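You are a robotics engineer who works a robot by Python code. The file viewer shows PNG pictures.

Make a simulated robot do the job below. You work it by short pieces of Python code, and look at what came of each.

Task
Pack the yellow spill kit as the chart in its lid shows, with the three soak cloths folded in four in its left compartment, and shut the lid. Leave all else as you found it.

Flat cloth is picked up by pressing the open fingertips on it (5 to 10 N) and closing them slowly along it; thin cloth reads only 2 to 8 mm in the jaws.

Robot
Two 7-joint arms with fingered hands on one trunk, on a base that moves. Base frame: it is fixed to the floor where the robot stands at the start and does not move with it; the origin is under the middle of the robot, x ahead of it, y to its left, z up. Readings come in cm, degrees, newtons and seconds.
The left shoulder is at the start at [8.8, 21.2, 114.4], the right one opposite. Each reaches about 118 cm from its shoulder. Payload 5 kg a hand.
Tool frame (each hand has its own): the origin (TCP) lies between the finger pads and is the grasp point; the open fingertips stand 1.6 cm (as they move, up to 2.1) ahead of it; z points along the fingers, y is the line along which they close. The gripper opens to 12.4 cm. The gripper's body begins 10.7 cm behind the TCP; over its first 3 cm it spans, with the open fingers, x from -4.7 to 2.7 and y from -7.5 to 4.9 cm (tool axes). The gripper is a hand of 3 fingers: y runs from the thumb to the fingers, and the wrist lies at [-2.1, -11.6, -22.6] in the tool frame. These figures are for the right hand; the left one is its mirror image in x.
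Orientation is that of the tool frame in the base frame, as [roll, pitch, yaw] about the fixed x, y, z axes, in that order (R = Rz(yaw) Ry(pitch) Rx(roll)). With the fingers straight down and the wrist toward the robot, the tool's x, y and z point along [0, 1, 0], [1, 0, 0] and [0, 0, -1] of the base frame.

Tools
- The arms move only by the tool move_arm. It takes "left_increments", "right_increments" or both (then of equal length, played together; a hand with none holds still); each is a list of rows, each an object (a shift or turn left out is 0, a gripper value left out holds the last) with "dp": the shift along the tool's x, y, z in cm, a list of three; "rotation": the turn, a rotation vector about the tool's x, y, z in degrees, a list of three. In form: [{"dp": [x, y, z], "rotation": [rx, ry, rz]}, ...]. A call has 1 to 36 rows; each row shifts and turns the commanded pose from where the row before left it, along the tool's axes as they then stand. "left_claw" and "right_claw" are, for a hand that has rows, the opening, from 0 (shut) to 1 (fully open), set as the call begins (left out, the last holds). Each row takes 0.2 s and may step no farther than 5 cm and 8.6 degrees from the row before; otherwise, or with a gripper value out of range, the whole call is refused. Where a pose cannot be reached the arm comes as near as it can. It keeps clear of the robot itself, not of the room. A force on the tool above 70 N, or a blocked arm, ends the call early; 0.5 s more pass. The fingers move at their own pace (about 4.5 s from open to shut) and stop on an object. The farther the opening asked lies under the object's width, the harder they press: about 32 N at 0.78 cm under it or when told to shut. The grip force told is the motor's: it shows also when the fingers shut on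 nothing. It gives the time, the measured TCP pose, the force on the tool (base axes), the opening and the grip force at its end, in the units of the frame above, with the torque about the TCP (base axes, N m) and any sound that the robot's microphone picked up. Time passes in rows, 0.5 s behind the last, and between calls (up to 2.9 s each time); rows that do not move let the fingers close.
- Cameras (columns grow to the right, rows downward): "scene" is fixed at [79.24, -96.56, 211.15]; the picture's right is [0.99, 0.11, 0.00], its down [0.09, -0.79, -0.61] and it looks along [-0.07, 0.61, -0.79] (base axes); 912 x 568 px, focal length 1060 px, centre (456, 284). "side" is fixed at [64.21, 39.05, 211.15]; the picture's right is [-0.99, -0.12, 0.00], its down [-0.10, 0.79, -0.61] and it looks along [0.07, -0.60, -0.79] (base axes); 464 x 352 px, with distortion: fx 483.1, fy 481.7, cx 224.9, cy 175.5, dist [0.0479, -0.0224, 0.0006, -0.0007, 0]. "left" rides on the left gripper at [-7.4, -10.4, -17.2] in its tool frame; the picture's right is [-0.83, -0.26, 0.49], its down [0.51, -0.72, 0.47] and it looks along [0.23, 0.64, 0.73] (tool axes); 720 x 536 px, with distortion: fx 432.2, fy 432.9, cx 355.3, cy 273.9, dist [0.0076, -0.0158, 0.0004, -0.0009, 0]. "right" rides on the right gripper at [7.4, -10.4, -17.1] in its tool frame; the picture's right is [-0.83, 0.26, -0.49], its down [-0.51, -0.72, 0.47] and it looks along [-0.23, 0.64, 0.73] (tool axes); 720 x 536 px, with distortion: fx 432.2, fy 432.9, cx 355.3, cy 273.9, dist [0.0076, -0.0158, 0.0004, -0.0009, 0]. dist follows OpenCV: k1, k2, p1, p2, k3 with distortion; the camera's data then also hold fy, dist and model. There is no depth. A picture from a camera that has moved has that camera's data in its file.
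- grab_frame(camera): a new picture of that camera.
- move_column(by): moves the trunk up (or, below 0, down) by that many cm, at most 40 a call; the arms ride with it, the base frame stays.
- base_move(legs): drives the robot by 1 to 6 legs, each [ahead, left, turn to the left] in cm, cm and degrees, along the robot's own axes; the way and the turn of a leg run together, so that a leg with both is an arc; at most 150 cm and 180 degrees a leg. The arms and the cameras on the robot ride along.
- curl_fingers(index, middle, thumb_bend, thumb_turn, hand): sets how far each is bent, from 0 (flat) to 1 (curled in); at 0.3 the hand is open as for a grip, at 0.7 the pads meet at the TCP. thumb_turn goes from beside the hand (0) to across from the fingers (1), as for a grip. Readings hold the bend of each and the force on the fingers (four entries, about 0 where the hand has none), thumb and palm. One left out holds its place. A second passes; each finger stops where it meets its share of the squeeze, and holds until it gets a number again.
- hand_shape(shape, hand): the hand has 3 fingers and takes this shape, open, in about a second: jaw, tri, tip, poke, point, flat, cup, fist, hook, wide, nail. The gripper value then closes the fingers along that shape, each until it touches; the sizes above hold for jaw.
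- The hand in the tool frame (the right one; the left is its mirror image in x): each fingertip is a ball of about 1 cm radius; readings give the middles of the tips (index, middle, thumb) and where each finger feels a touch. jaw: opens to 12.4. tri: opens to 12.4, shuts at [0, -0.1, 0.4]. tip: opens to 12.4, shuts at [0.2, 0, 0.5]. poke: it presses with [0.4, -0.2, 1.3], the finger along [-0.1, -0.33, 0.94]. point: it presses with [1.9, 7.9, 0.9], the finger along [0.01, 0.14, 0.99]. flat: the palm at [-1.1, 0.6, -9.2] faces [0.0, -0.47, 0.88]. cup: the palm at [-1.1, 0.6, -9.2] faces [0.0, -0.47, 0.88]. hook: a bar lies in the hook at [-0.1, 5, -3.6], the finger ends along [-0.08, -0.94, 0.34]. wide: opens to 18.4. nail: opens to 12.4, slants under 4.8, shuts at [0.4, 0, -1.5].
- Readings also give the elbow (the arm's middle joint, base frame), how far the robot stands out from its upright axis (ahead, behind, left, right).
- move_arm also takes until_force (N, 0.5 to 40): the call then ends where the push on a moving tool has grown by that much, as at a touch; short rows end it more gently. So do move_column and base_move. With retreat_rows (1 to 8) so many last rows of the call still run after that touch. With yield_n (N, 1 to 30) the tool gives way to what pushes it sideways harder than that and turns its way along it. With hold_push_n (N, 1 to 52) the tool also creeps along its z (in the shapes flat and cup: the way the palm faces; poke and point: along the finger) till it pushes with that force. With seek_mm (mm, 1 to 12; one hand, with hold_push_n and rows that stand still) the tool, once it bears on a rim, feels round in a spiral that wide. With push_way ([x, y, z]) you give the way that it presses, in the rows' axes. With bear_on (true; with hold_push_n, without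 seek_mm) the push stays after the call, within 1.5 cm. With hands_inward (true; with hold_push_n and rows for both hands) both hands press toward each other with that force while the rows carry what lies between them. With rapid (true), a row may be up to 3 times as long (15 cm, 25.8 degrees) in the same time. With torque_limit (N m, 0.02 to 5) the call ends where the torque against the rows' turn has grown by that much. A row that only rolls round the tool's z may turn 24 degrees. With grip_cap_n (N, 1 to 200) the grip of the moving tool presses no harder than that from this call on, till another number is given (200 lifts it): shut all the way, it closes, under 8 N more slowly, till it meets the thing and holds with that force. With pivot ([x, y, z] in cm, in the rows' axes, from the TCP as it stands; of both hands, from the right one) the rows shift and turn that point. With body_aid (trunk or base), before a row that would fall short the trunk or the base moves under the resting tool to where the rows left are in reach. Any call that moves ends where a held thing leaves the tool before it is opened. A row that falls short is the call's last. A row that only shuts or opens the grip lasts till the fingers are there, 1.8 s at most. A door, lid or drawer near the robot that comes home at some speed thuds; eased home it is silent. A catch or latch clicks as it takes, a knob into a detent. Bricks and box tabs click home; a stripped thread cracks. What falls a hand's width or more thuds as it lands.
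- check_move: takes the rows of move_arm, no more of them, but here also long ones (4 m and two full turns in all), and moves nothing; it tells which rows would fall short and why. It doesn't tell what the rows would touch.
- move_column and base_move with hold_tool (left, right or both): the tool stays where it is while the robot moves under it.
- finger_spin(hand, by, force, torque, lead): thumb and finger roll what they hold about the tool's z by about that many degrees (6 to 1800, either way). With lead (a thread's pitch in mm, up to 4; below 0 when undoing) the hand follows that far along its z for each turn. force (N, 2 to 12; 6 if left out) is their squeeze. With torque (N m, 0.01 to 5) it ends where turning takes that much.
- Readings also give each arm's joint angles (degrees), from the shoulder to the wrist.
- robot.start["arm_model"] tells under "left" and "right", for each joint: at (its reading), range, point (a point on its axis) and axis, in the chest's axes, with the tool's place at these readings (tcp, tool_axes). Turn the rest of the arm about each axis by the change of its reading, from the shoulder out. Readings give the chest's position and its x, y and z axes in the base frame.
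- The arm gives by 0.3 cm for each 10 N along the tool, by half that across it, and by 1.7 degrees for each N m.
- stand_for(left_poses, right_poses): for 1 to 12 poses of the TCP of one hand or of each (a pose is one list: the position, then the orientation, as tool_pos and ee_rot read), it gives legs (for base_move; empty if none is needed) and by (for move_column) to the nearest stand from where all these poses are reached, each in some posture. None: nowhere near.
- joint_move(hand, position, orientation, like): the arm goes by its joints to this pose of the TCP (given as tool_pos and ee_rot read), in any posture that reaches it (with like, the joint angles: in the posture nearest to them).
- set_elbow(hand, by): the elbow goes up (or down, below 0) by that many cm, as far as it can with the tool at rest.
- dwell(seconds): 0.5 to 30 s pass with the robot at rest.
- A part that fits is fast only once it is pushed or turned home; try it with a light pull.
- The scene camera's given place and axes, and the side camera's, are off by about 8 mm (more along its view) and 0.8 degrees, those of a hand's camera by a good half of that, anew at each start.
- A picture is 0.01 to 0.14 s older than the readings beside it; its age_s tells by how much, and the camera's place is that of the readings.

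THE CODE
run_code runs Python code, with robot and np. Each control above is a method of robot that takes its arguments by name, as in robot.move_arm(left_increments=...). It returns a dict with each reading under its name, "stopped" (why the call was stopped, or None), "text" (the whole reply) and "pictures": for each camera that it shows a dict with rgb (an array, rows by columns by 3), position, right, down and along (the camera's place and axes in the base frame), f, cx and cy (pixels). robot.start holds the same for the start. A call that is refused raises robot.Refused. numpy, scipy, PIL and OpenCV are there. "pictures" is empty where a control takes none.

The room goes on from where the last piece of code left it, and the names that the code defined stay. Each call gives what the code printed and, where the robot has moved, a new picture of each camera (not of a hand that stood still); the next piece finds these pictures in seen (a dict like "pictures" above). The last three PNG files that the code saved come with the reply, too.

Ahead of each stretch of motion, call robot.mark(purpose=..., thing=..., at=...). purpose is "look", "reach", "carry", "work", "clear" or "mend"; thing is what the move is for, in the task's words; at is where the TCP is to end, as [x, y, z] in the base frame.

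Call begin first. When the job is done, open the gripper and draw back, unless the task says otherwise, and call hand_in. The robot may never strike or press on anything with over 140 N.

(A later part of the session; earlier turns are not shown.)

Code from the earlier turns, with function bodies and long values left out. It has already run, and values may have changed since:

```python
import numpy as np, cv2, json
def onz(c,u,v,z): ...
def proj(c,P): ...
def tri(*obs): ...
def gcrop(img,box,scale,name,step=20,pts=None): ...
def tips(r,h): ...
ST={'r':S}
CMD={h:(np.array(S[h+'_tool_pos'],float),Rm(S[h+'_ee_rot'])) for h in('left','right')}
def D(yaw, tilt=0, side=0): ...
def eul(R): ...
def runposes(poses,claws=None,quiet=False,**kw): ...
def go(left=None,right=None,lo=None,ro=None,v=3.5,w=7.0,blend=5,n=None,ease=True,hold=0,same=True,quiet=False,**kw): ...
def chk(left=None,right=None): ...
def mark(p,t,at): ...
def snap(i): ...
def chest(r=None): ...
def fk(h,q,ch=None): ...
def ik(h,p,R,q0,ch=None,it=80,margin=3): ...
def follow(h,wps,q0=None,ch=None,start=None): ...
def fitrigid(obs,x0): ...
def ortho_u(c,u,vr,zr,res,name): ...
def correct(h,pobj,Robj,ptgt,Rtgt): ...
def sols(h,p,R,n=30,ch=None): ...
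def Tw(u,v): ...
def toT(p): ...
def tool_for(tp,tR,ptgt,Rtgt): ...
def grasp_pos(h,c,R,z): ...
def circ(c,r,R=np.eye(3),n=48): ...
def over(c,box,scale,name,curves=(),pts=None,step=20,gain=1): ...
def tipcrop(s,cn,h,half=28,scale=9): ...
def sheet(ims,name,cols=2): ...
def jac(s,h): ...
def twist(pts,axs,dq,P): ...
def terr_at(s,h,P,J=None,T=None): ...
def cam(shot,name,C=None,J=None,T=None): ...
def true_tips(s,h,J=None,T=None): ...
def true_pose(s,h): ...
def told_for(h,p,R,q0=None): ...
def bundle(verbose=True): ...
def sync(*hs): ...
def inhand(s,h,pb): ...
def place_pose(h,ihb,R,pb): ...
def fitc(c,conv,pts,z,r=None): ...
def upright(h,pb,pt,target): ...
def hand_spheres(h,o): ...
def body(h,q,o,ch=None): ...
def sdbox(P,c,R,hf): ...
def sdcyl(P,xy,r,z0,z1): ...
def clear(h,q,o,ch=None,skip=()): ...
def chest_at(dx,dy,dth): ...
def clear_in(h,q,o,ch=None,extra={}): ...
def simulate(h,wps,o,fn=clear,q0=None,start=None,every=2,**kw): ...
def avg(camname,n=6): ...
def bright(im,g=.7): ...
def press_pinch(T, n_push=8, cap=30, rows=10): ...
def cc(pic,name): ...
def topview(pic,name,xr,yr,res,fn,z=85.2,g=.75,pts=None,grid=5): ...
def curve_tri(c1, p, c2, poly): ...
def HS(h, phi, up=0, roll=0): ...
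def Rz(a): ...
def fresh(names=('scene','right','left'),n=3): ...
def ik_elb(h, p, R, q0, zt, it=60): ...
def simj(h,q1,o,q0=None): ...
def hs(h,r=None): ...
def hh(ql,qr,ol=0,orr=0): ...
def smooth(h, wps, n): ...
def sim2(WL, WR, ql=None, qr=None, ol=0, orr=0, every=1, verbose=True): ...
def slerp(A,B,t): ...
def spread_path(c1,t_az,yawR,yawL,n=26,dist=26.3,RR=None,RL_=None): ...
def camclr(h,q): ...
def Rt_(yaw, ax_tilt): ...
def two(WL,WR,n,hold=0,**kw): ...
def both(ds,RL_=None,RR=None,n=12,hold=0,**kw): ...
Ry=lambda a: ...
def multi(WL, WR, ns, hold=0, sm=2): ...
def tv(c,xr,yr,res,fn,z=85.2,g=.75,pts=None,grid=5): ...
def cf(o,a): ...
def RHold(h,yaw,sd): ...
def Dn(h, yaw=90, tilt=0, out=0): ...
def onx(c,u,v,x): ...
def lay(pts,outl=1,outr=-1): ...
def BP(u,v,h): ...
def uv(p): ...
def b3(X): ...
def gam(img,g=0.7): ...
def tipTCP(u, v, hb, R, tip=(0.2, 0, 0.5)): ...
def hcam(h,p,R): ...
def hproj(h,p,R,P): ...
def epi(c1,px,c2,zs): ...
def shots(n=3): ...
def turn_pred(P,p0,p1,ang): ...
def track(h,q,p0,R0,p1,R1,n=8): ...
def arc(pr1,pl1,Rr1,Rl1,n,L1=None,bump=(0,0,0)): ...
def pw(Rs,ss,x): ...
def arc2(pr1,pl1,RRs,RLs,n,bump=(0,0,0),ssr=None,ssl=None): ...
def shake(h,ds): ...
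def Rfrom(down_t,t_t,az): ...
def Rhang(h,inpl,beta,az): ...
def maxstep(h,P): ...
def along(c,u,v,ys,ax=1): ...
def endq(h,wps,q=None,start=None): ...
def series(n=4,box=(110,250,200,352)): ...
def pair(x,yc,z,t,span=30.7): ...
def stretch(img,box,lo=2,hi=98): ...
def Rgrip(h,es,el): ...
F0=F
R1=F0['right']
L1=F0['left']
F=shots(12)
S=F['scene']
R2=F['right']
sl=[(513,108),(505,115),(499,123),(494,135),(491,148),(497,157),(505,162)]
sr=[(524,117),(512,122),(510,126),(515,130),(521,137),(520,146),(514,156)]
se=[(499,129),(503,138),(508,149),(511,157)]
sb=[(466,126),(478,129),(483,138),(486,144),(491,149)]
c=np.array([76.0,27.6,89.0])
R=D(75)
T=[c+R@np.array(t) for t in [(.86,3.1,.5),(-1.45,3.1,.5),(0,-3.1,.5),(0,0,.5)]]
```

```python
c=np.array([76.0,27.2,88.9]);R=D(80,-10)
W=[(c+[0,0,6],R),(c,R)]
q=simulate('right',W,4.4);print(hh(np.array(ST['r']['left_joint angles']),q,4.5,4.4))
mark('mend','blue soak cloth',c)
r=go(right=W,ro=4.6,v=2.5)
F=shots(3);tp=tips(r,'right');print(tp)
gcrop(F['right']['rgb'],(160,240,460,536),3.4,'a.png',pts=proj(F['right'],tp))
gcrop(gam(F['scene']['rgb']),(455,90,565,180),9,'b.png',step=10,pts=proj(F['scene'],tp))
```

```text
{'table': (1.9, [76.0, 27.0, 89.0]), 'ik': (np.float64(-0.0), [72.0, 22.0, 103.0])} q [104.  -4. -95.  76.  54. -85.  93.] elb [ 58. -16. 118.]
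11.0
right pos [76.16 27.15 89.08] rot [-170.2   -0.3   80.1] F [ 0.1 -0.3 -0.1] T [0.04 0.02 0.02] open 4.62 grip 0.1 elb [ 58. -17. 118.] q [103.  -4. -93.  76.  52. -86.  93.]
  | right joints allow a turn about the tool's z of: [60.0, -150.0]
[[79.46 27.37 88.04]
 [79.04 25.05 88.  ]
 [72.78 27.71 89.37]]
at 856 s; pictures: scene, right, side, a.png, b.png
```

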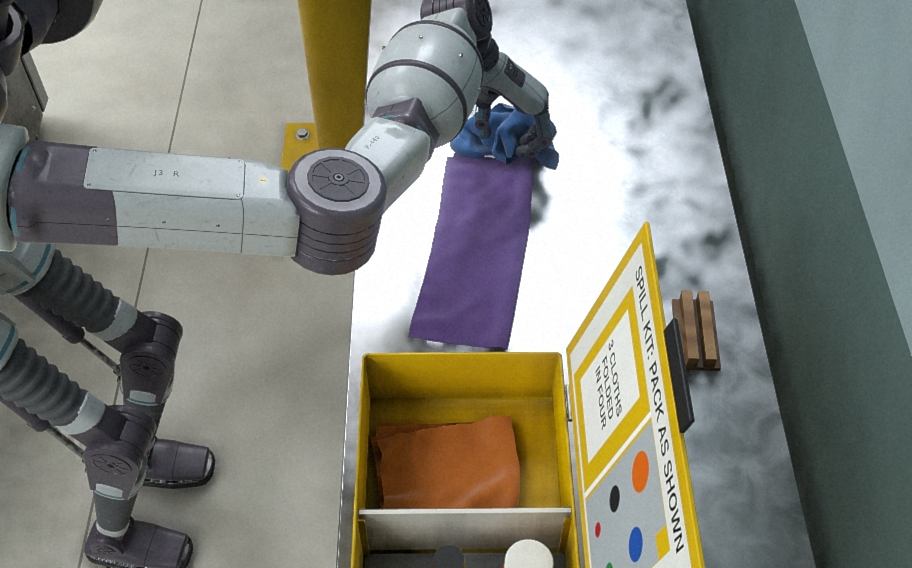

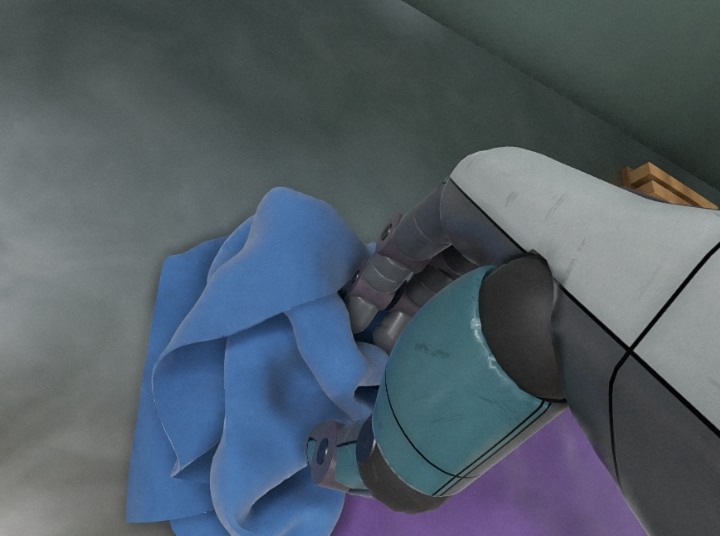

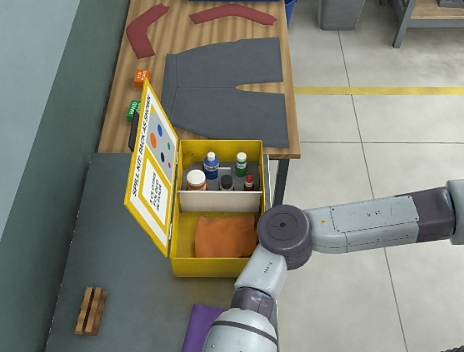

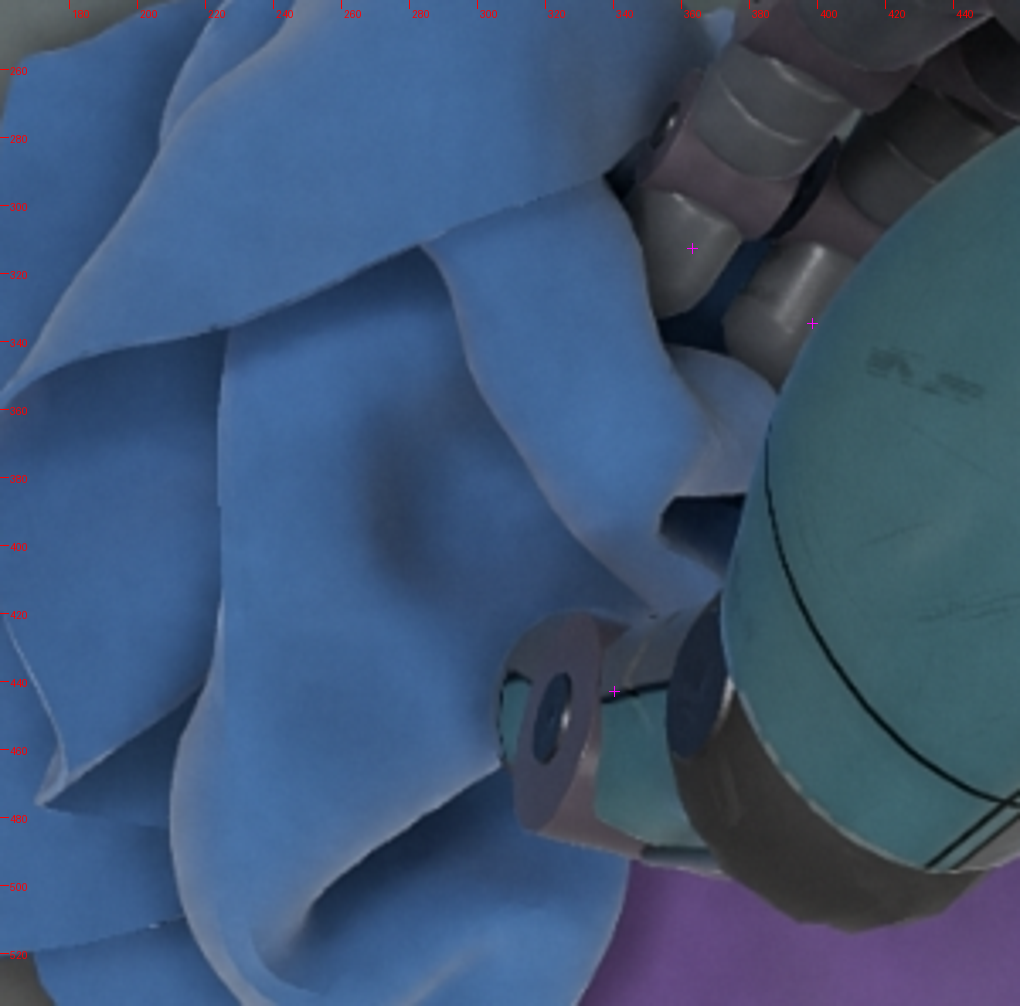

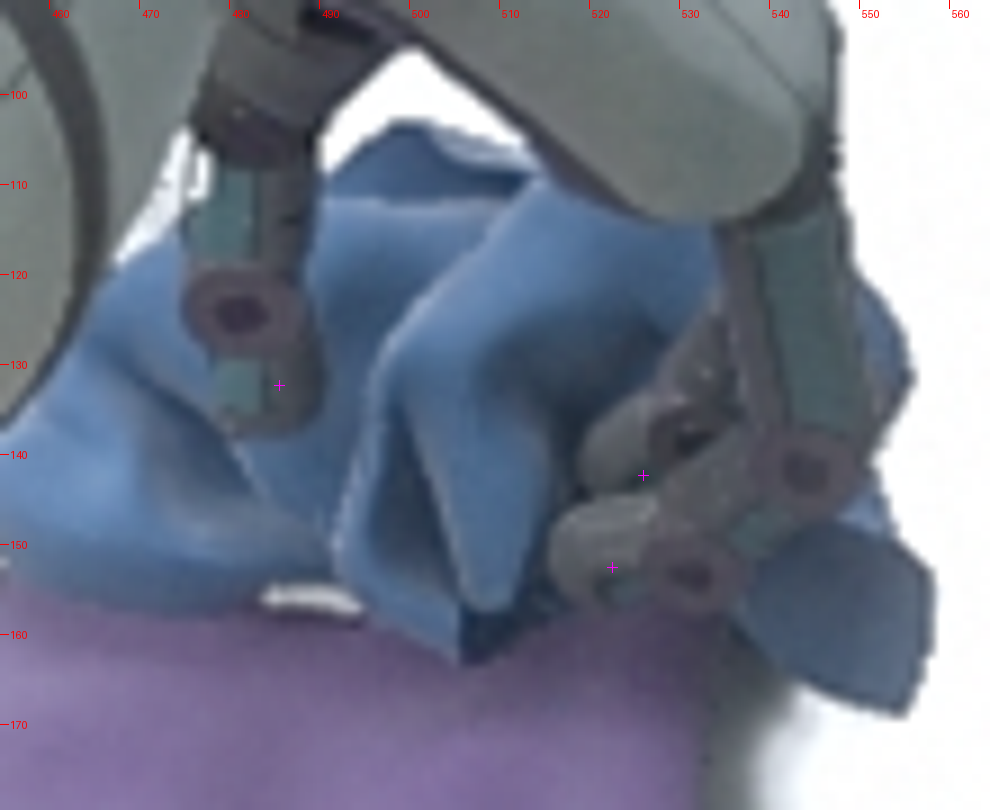

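```python
p,R=CMD['right']
r=go(right=[(p+[0,.3,-.4],R)],n=2,ease=False,quiet=True)
r=go(right=[],n=9,ro=0,grip_cap_n=30);print(r['right_fingertips'])
p,R=CMD['right']
mark('mend','blue soak cloth',p+[0,1,9])
r=go(right=[(p+[-.5,1,9],slerp(R,Rhang('right',40,0,-75),.25))],v=2)
F=shots(3);tp=tips(r,'right');print(r['right_fingertips'])
gcrop(F['right']['rgb'],(100,240,460,536),3,'a.png',pts=proj(F['right'],tp))
gcrop(gam(F['scene']['rgb']),(440,60,570,180),8,'b.png',step=10,pts=proj(F['scene'],tp))
gcrop(F['left']['rgb'],(360,300,660,536),3.4,'c.png',pts=proj(F['left'],tp))
```

```text
right pos [76.12 27.51 88.71] rot [-170.2   -0.3   80.1] F [ 0.1 -0.1  0.4] T [0.01 0.01 0.  ] open 0.0 grip 29.7 elb [ 58. -16. 117.] q [103.  -4. -93.  76.  52. -86.  93.]
  | right joints allow a turn about the tool's z of: [60.0, -150.0]
[[0.84, 0.43, 0.46], [-1.3, 0.37, 0.63], [0.07, -1.48, 0.48]]
right pos [75.63 28.41 97.59] rot [-174.2    9.8   86.4] F [ 0.4 -0.1 -0.1] T [ 0.01  0.08 -0.01] open 0.0 grip 30.2 elb [ 58. -12. 124.] q [111.  -9. -93.  74.  55. -94.  84.]
  | right joints allow a turn about the tool's z of: [50.0, -140.0]
[[0.84, 0.43, 0.46], [-1.3, 0.37, 0.63], [0.07, -1.48, 0.48]]
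at 864 s; pictures: scene, right, side, a.png, b.png, c.png
```

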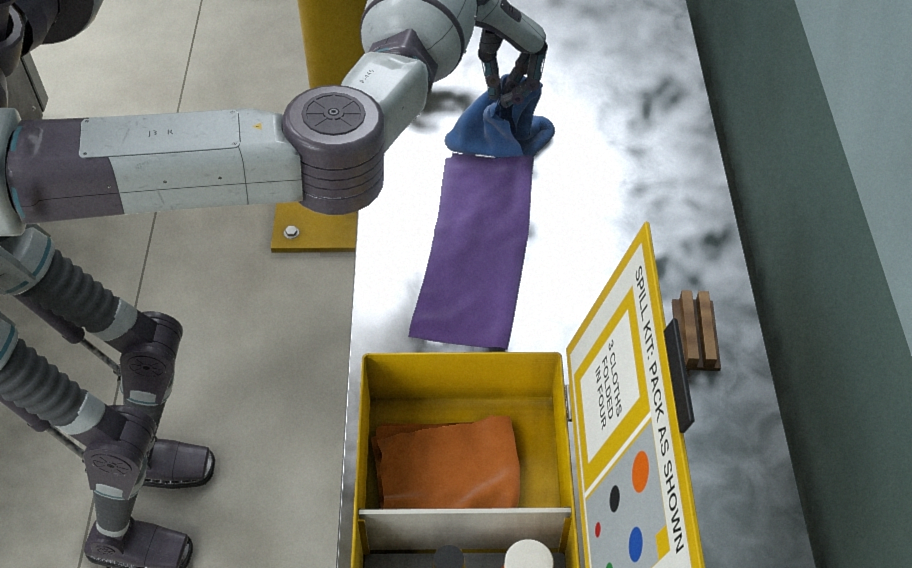

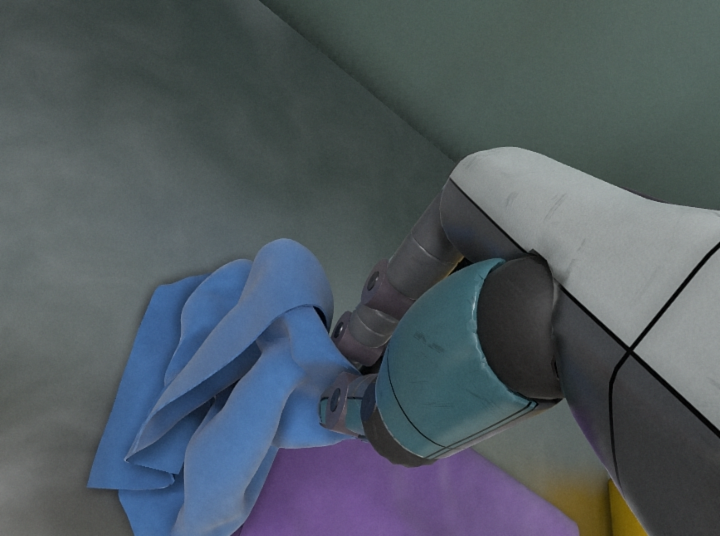

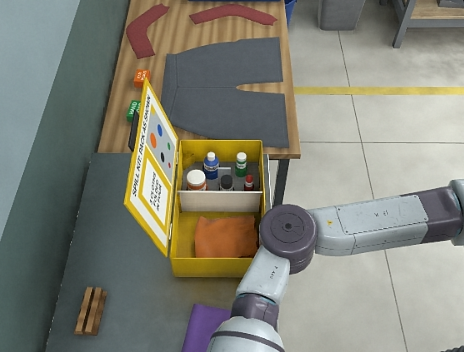

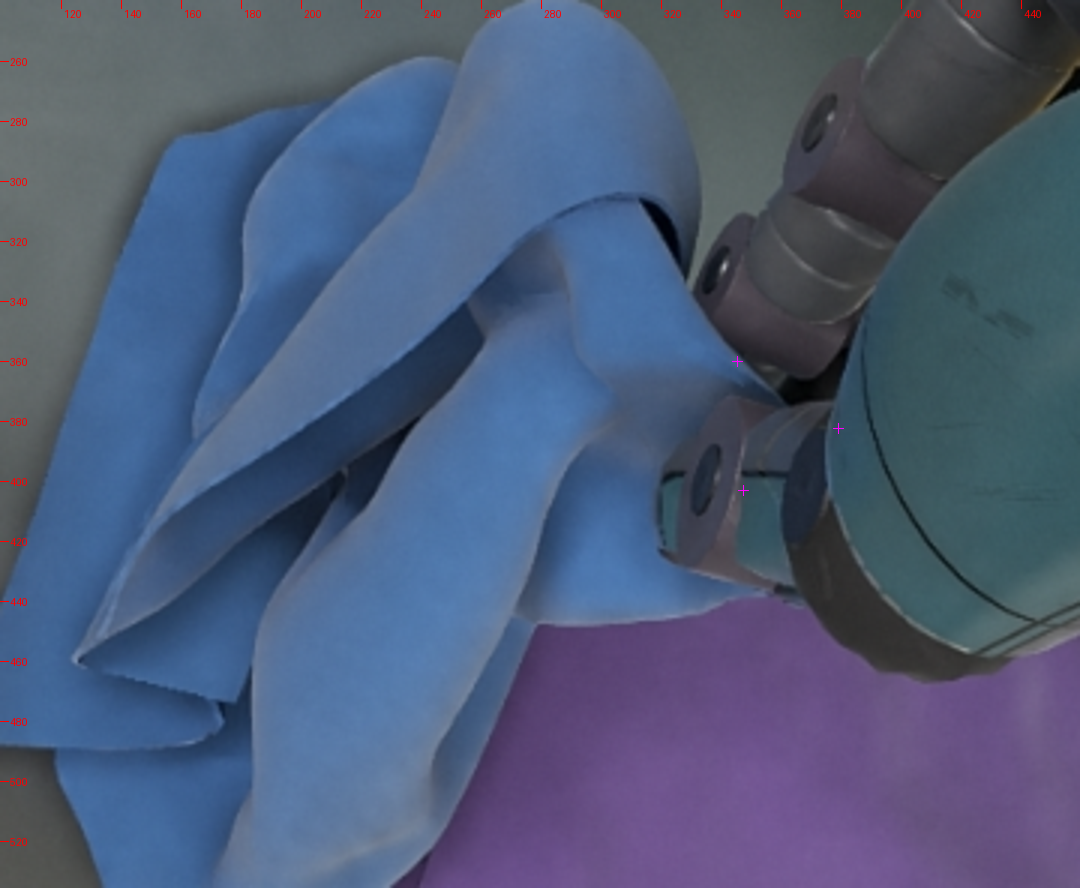

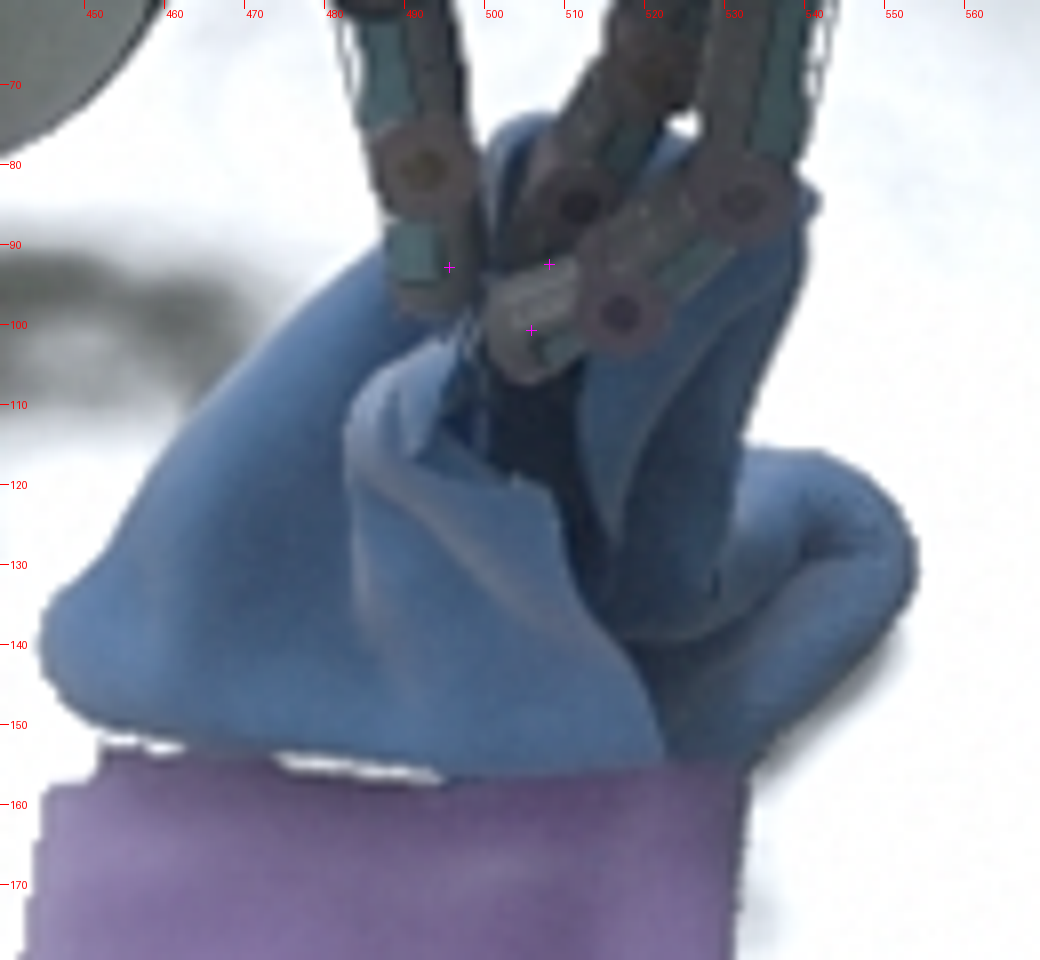

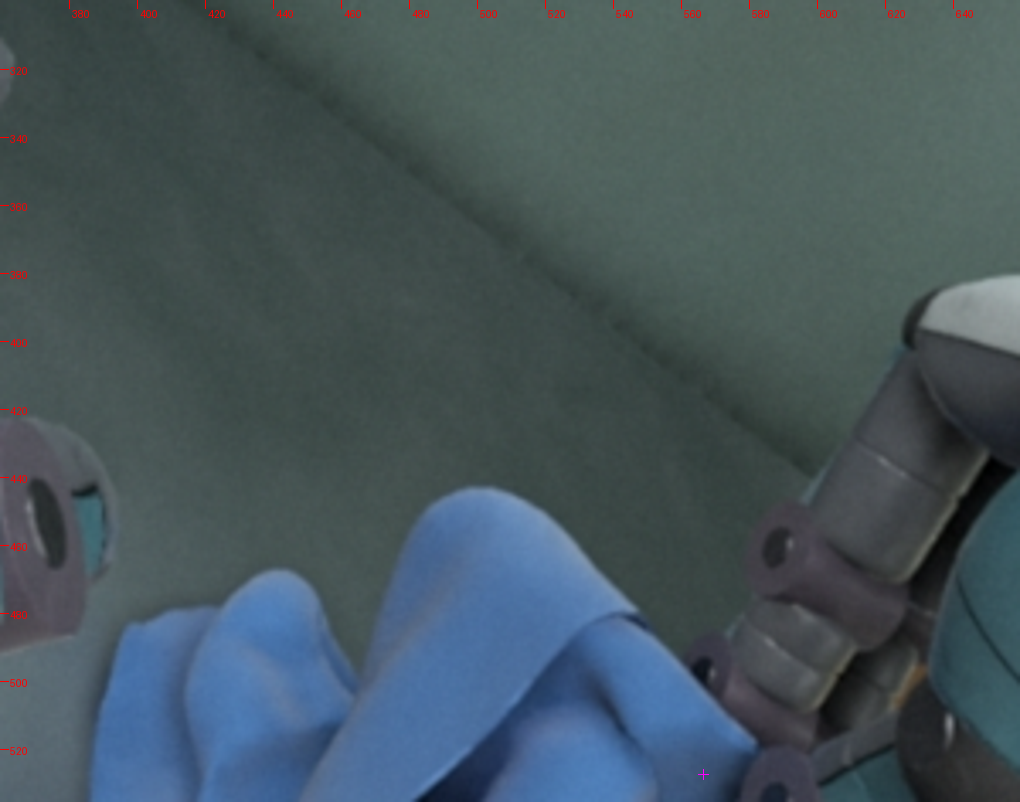

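```python
def look3(h='right',sb=(420,0,600,190),rb=(60,200,460,536),lb=(330,200,720,536)):
    global F
    F=shots(3);tp=tips(ST['r'],h)
    gcrop(F['right']['rgb'],rb,1050/(rb[2]-rb[0]),'a.png',pts=proj(F['right'],tp))
    gcrop(gam(F['scene']['rgb']),sb,950/(sb[2]-sb[0]),'b.png',step=10,pts=proj(F['scene'],tp))
    gcrop(F['left']['rgb'],lb,1050/(lb[2]-lb[0]),'c.png',pts=proj(F['left'],tp))
p,R=CMD['right']
p1=p+[0,-.5,6.5];mark('mend','blue soak cloth',p1)
r=go(right=[(p1,slerp(R,Rhang('right',40,0,-75),.25))],v=2)
look3()
```

```text
right pos [ 75.52  28.   104.12] rot [-176.3   16.9   91.1] F [0.3 0.1 0.1] T [-0.03  0.09 -0.04] open 0.0 grip 29.3 elb [ 57. -11. 128.] q [116. -10. -92.  74.  57. -98.  76.]
  | right joints allow a turn about the tool's z of: [40.0, -130.0]
at 866 s; pictures: scene, right, side, a.png, b.png, c.png
```

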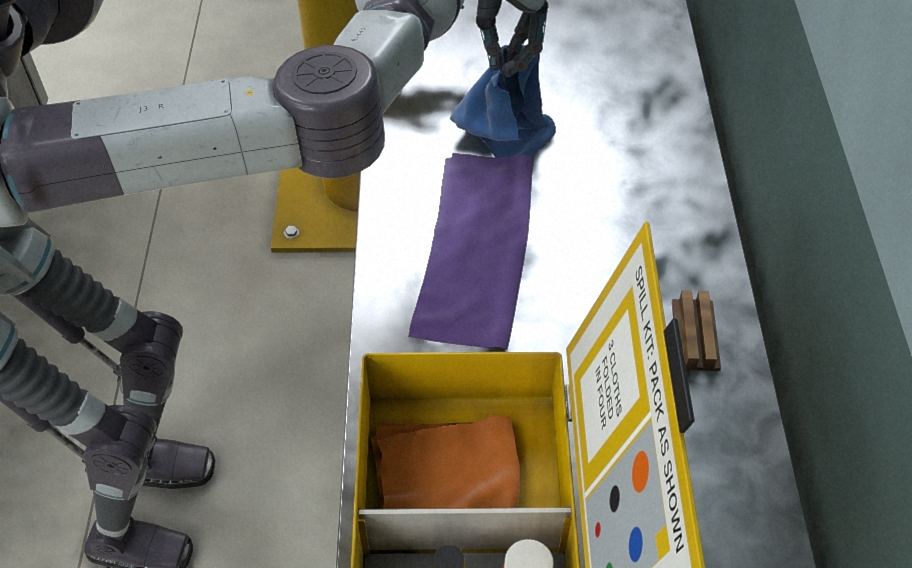

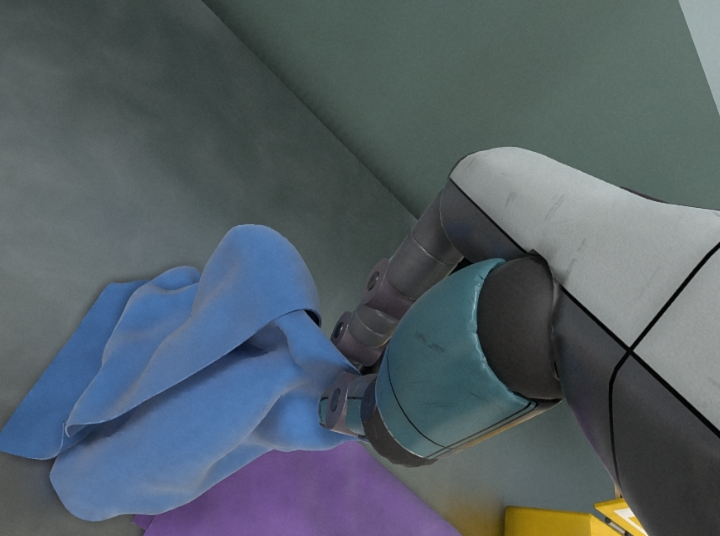

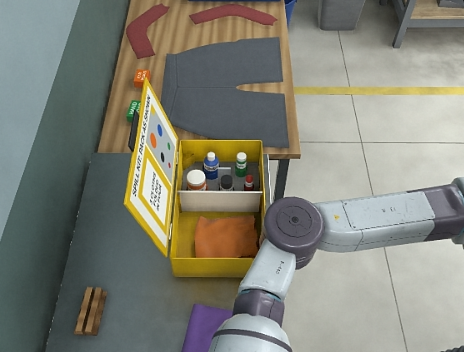

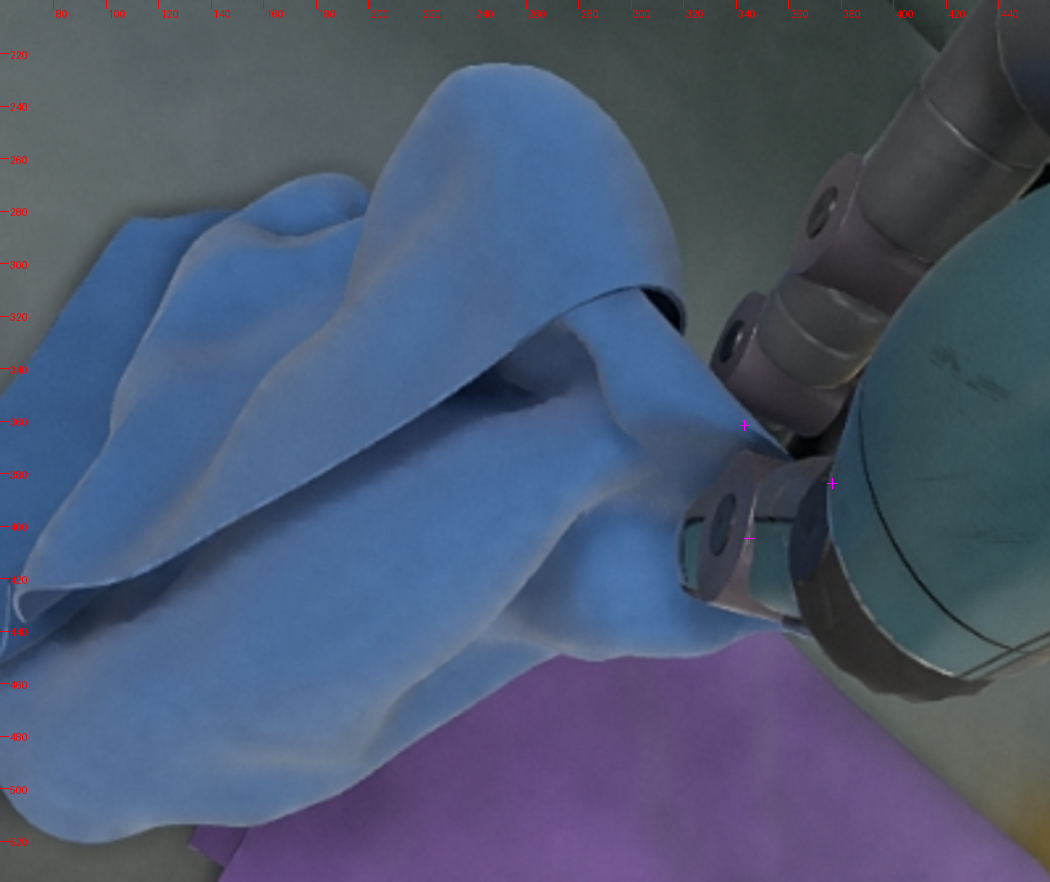

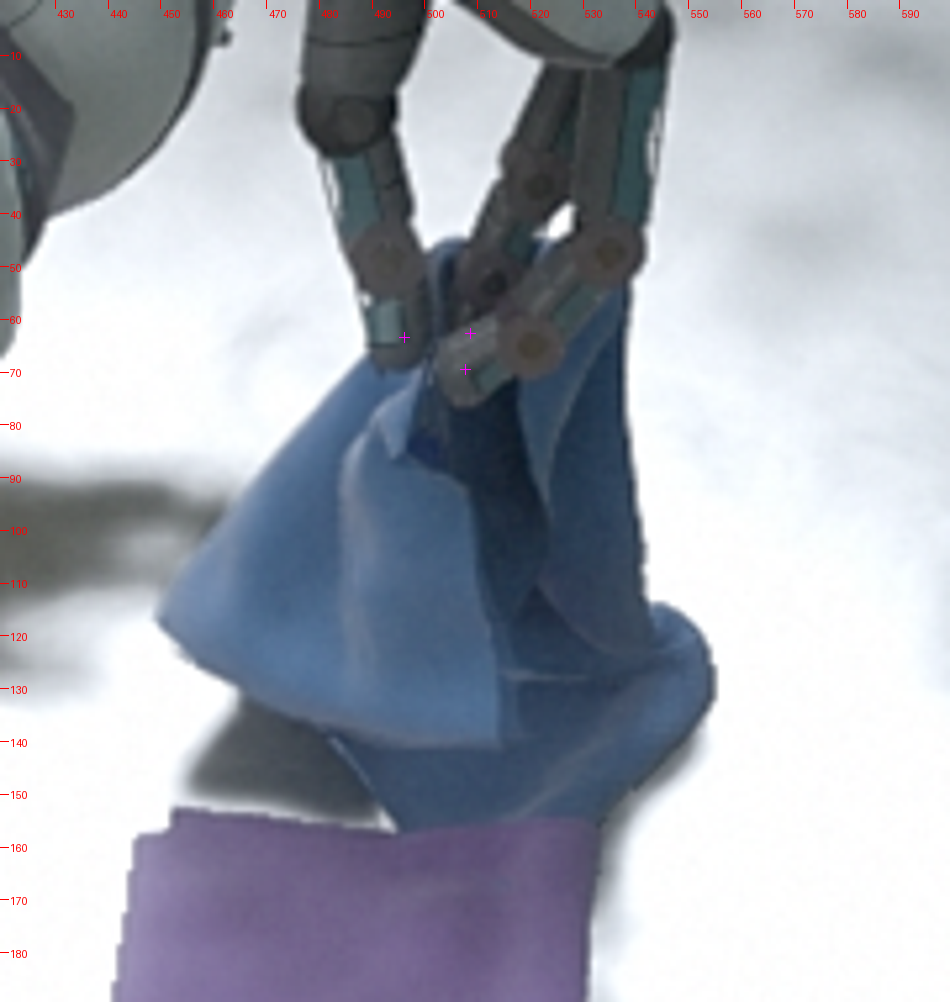

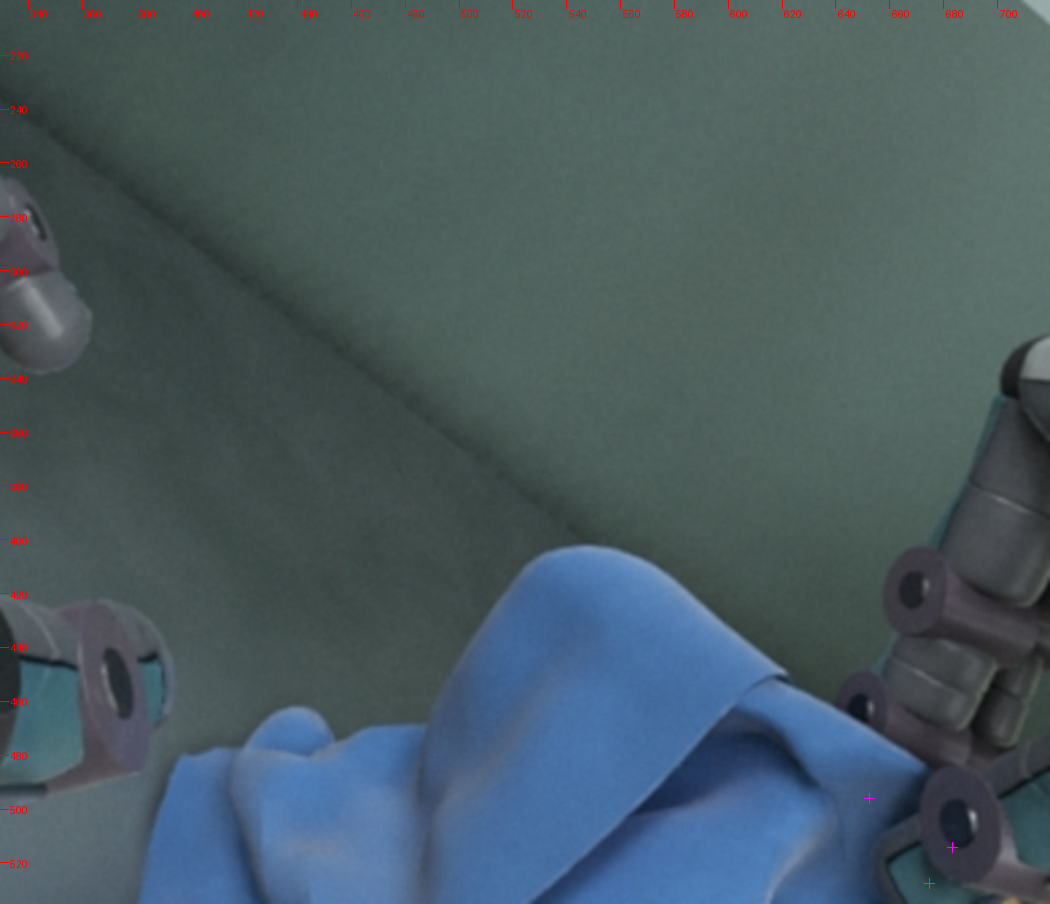

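```python
p,R=CMD['right']
p1=np.array([76,27,111.5]);R1_=Rhang('right',55,0,-62)
q=simulate('right',[(p1,R1_)],0);print(hh(np.array(ST['r']['left_joint angles']),q,4.5,0))
mark('mend','blue soak cloth',p1)
r=go(right=[(p1,R1_)],v=2,w=6)
look3(rb=(0,200,460,536))
```

```text
{'ik': (np.float64(-0.0), [76.0, 28.0, 104.0])} q [ 129.  -17. -106.   78.   51.  -99.   46.] elb [ 55.  -6. 137.]
11.5
right pos [ 76.03  26.97 111.69] rot [-180.    55.3  118. ] F [-0.6  0.2  0.4] T [ 0.02  0.04 -0.01] open 0.0 grip 30.2 elb [ 56.  -7. 131.] q [ 120.  -15.  -97.   78.   38. -106.   39.]
  | right joints allow a turn about the tool's z of: [30.0, -90.0]
at 870 s; pictures: scene, right, side, a.png, b.png, c.png
```

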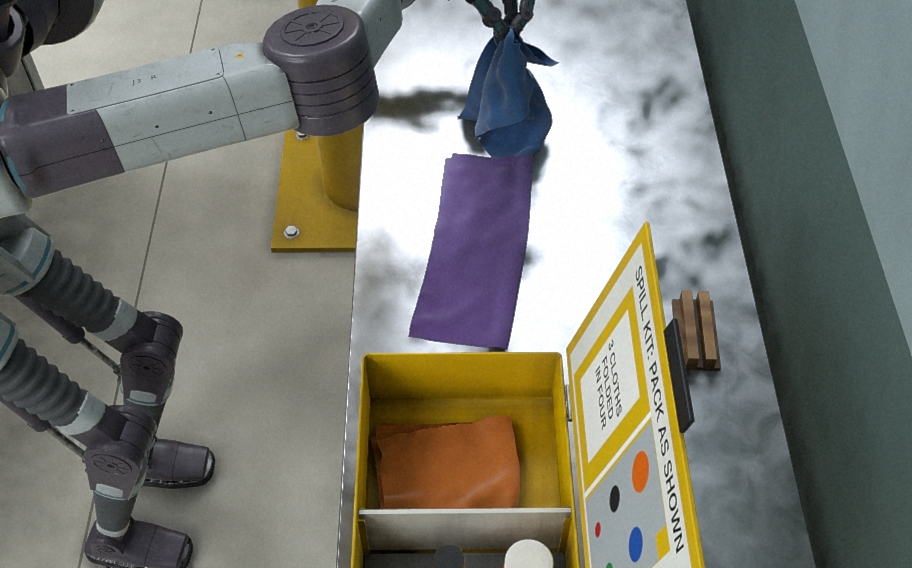

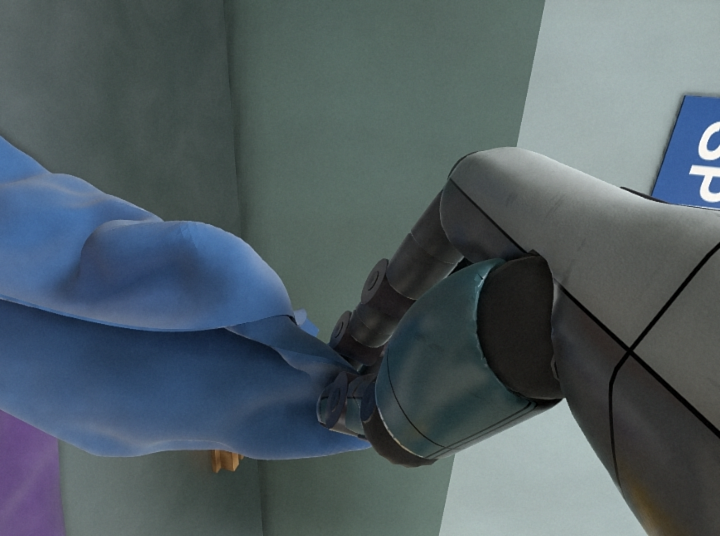

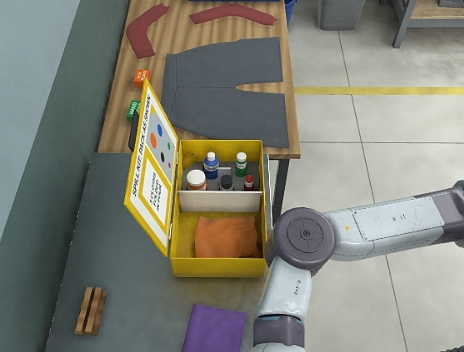

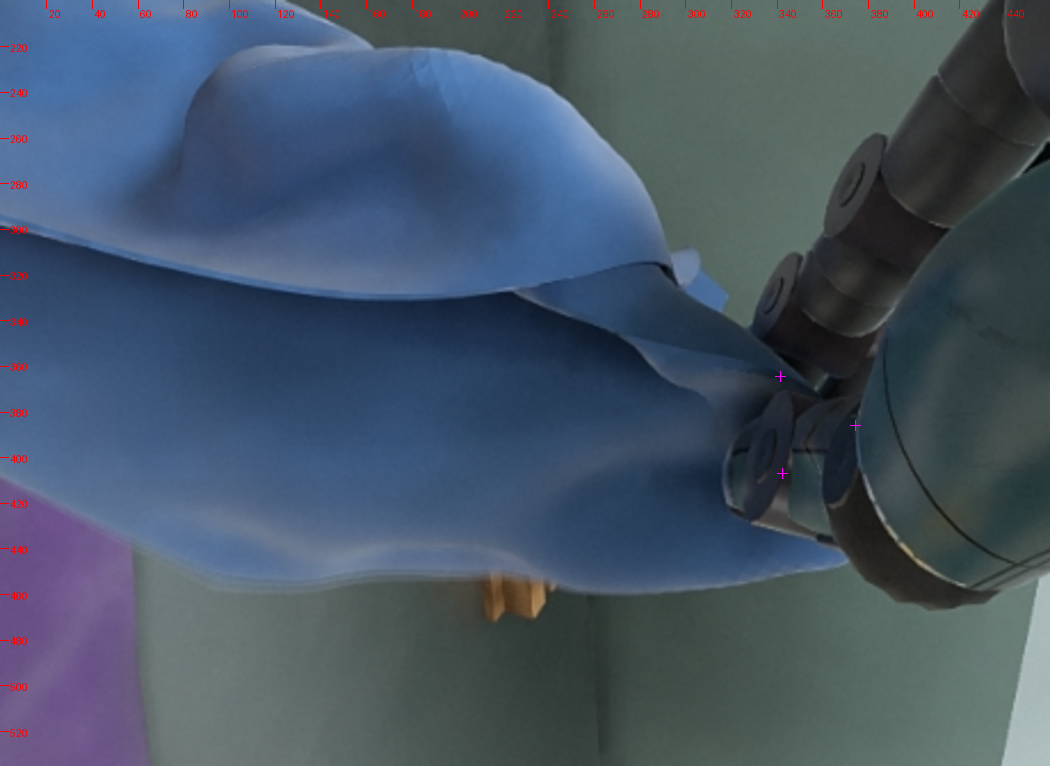

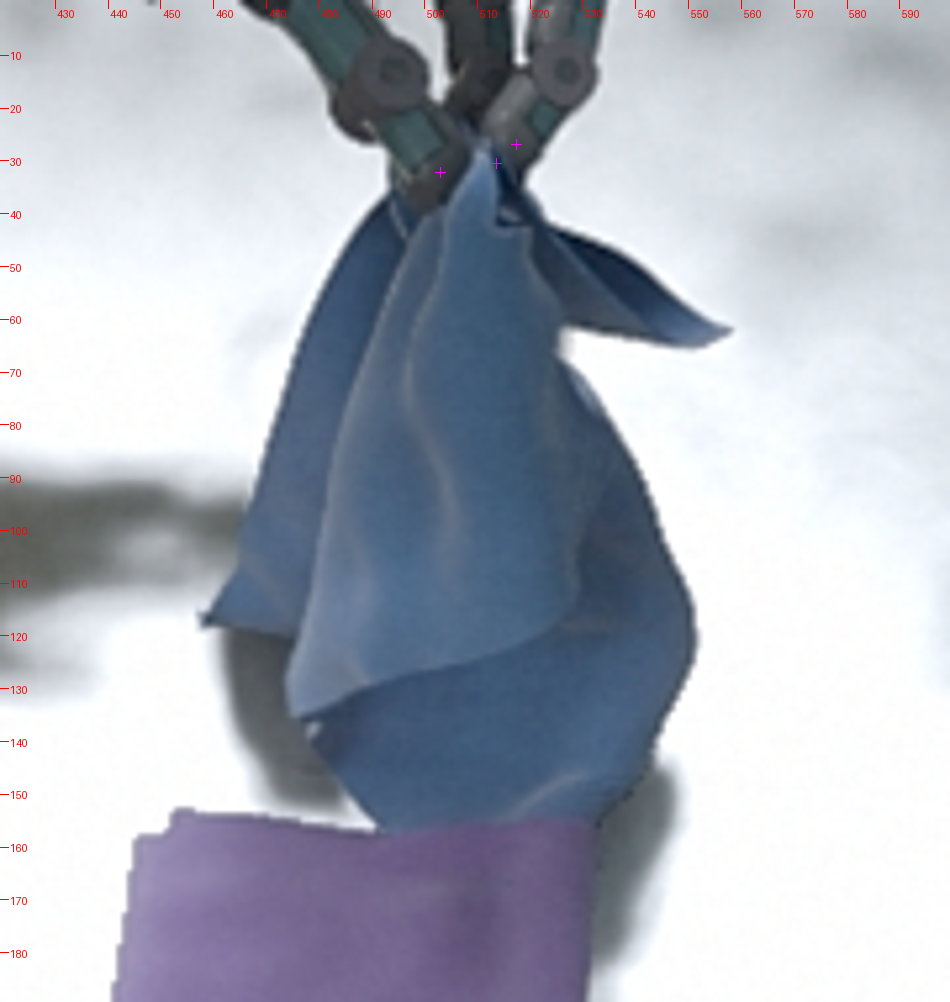

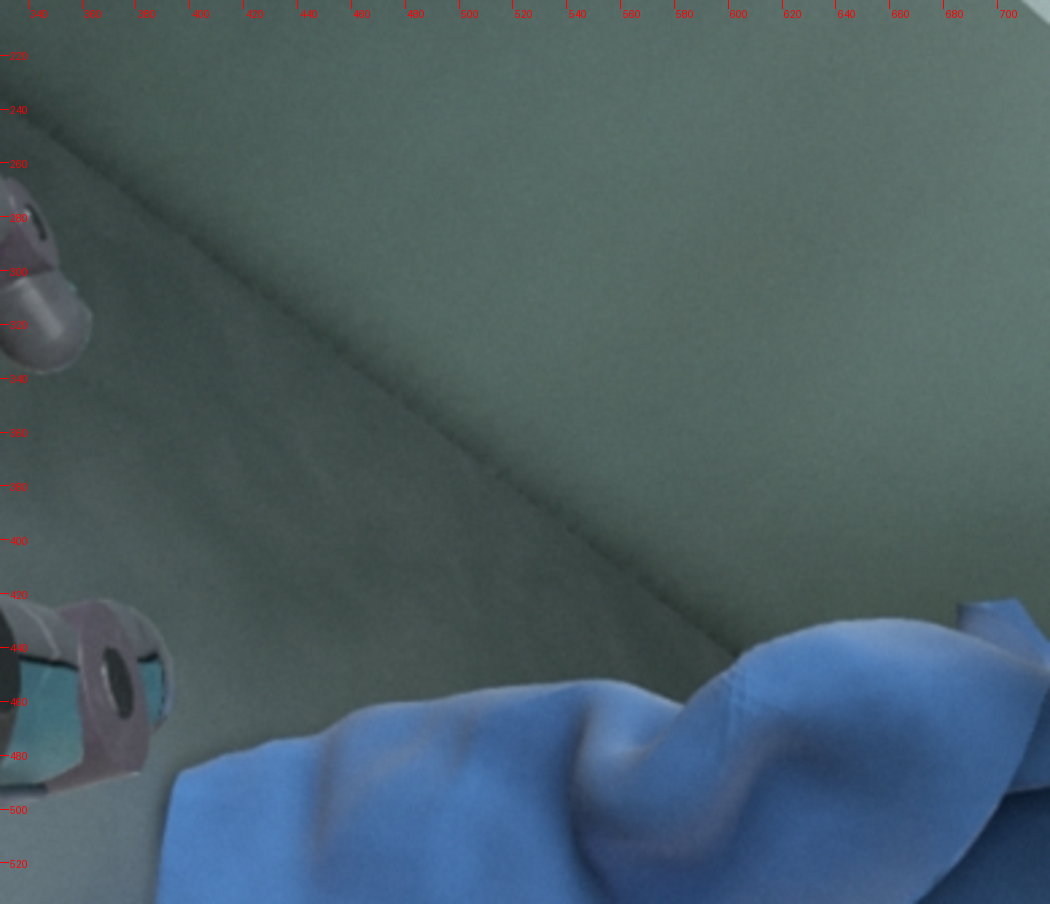

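```python
F=shots(5);S,R2,L2=F['scene'],F['right'],F['left']
gcrop(gam(R2['rgb']),(230,270,370,390),7,'a.png',step=10)
gcrop(gam(L2['rgb']),(620,390,720,520),7,'c.png',step=10)
gcrop(stretch(S['rgb'],(480,40,530,130)),(450,10,570,165),6.5,'b.png',step=10)
print('X',tri((S,558,62),(R2,305,308)),tri((S,558,62),(L2,688,423)),tri((S,558,62),(L2,708,422)),tri((S,558,62),(R2,318,330)))
print('strap',tri((R2,290,315),(L2,719,448)),tri((R2,225,327),(L2,702,495)))
print('hood',tri((R2,185,230),(L2,603,455)))
```

```text
X (array([ 83.31,  26.39, 106.16]), [0.05, 0.05]) (array([ 83.26,  26.03, 106.38]), [0.03, 0.03]) (array([ 83.31,  25.14, 107.3 ]), [0.12, 0.12]) (array([ 83.23,  25.06, 107.21]), [0.02, 0.02])
strap (array([ 75.69,  29.79, 108.52]), [0.17, 0.17]) (array([ 73.  ,  30.12, 106.77]), [0.14, 0.14])
hood (array([ 75.22,  33.27, 103.55]), [0.14, 0.14])
at 870 s; pictures: a.png, c.png, b.png
```

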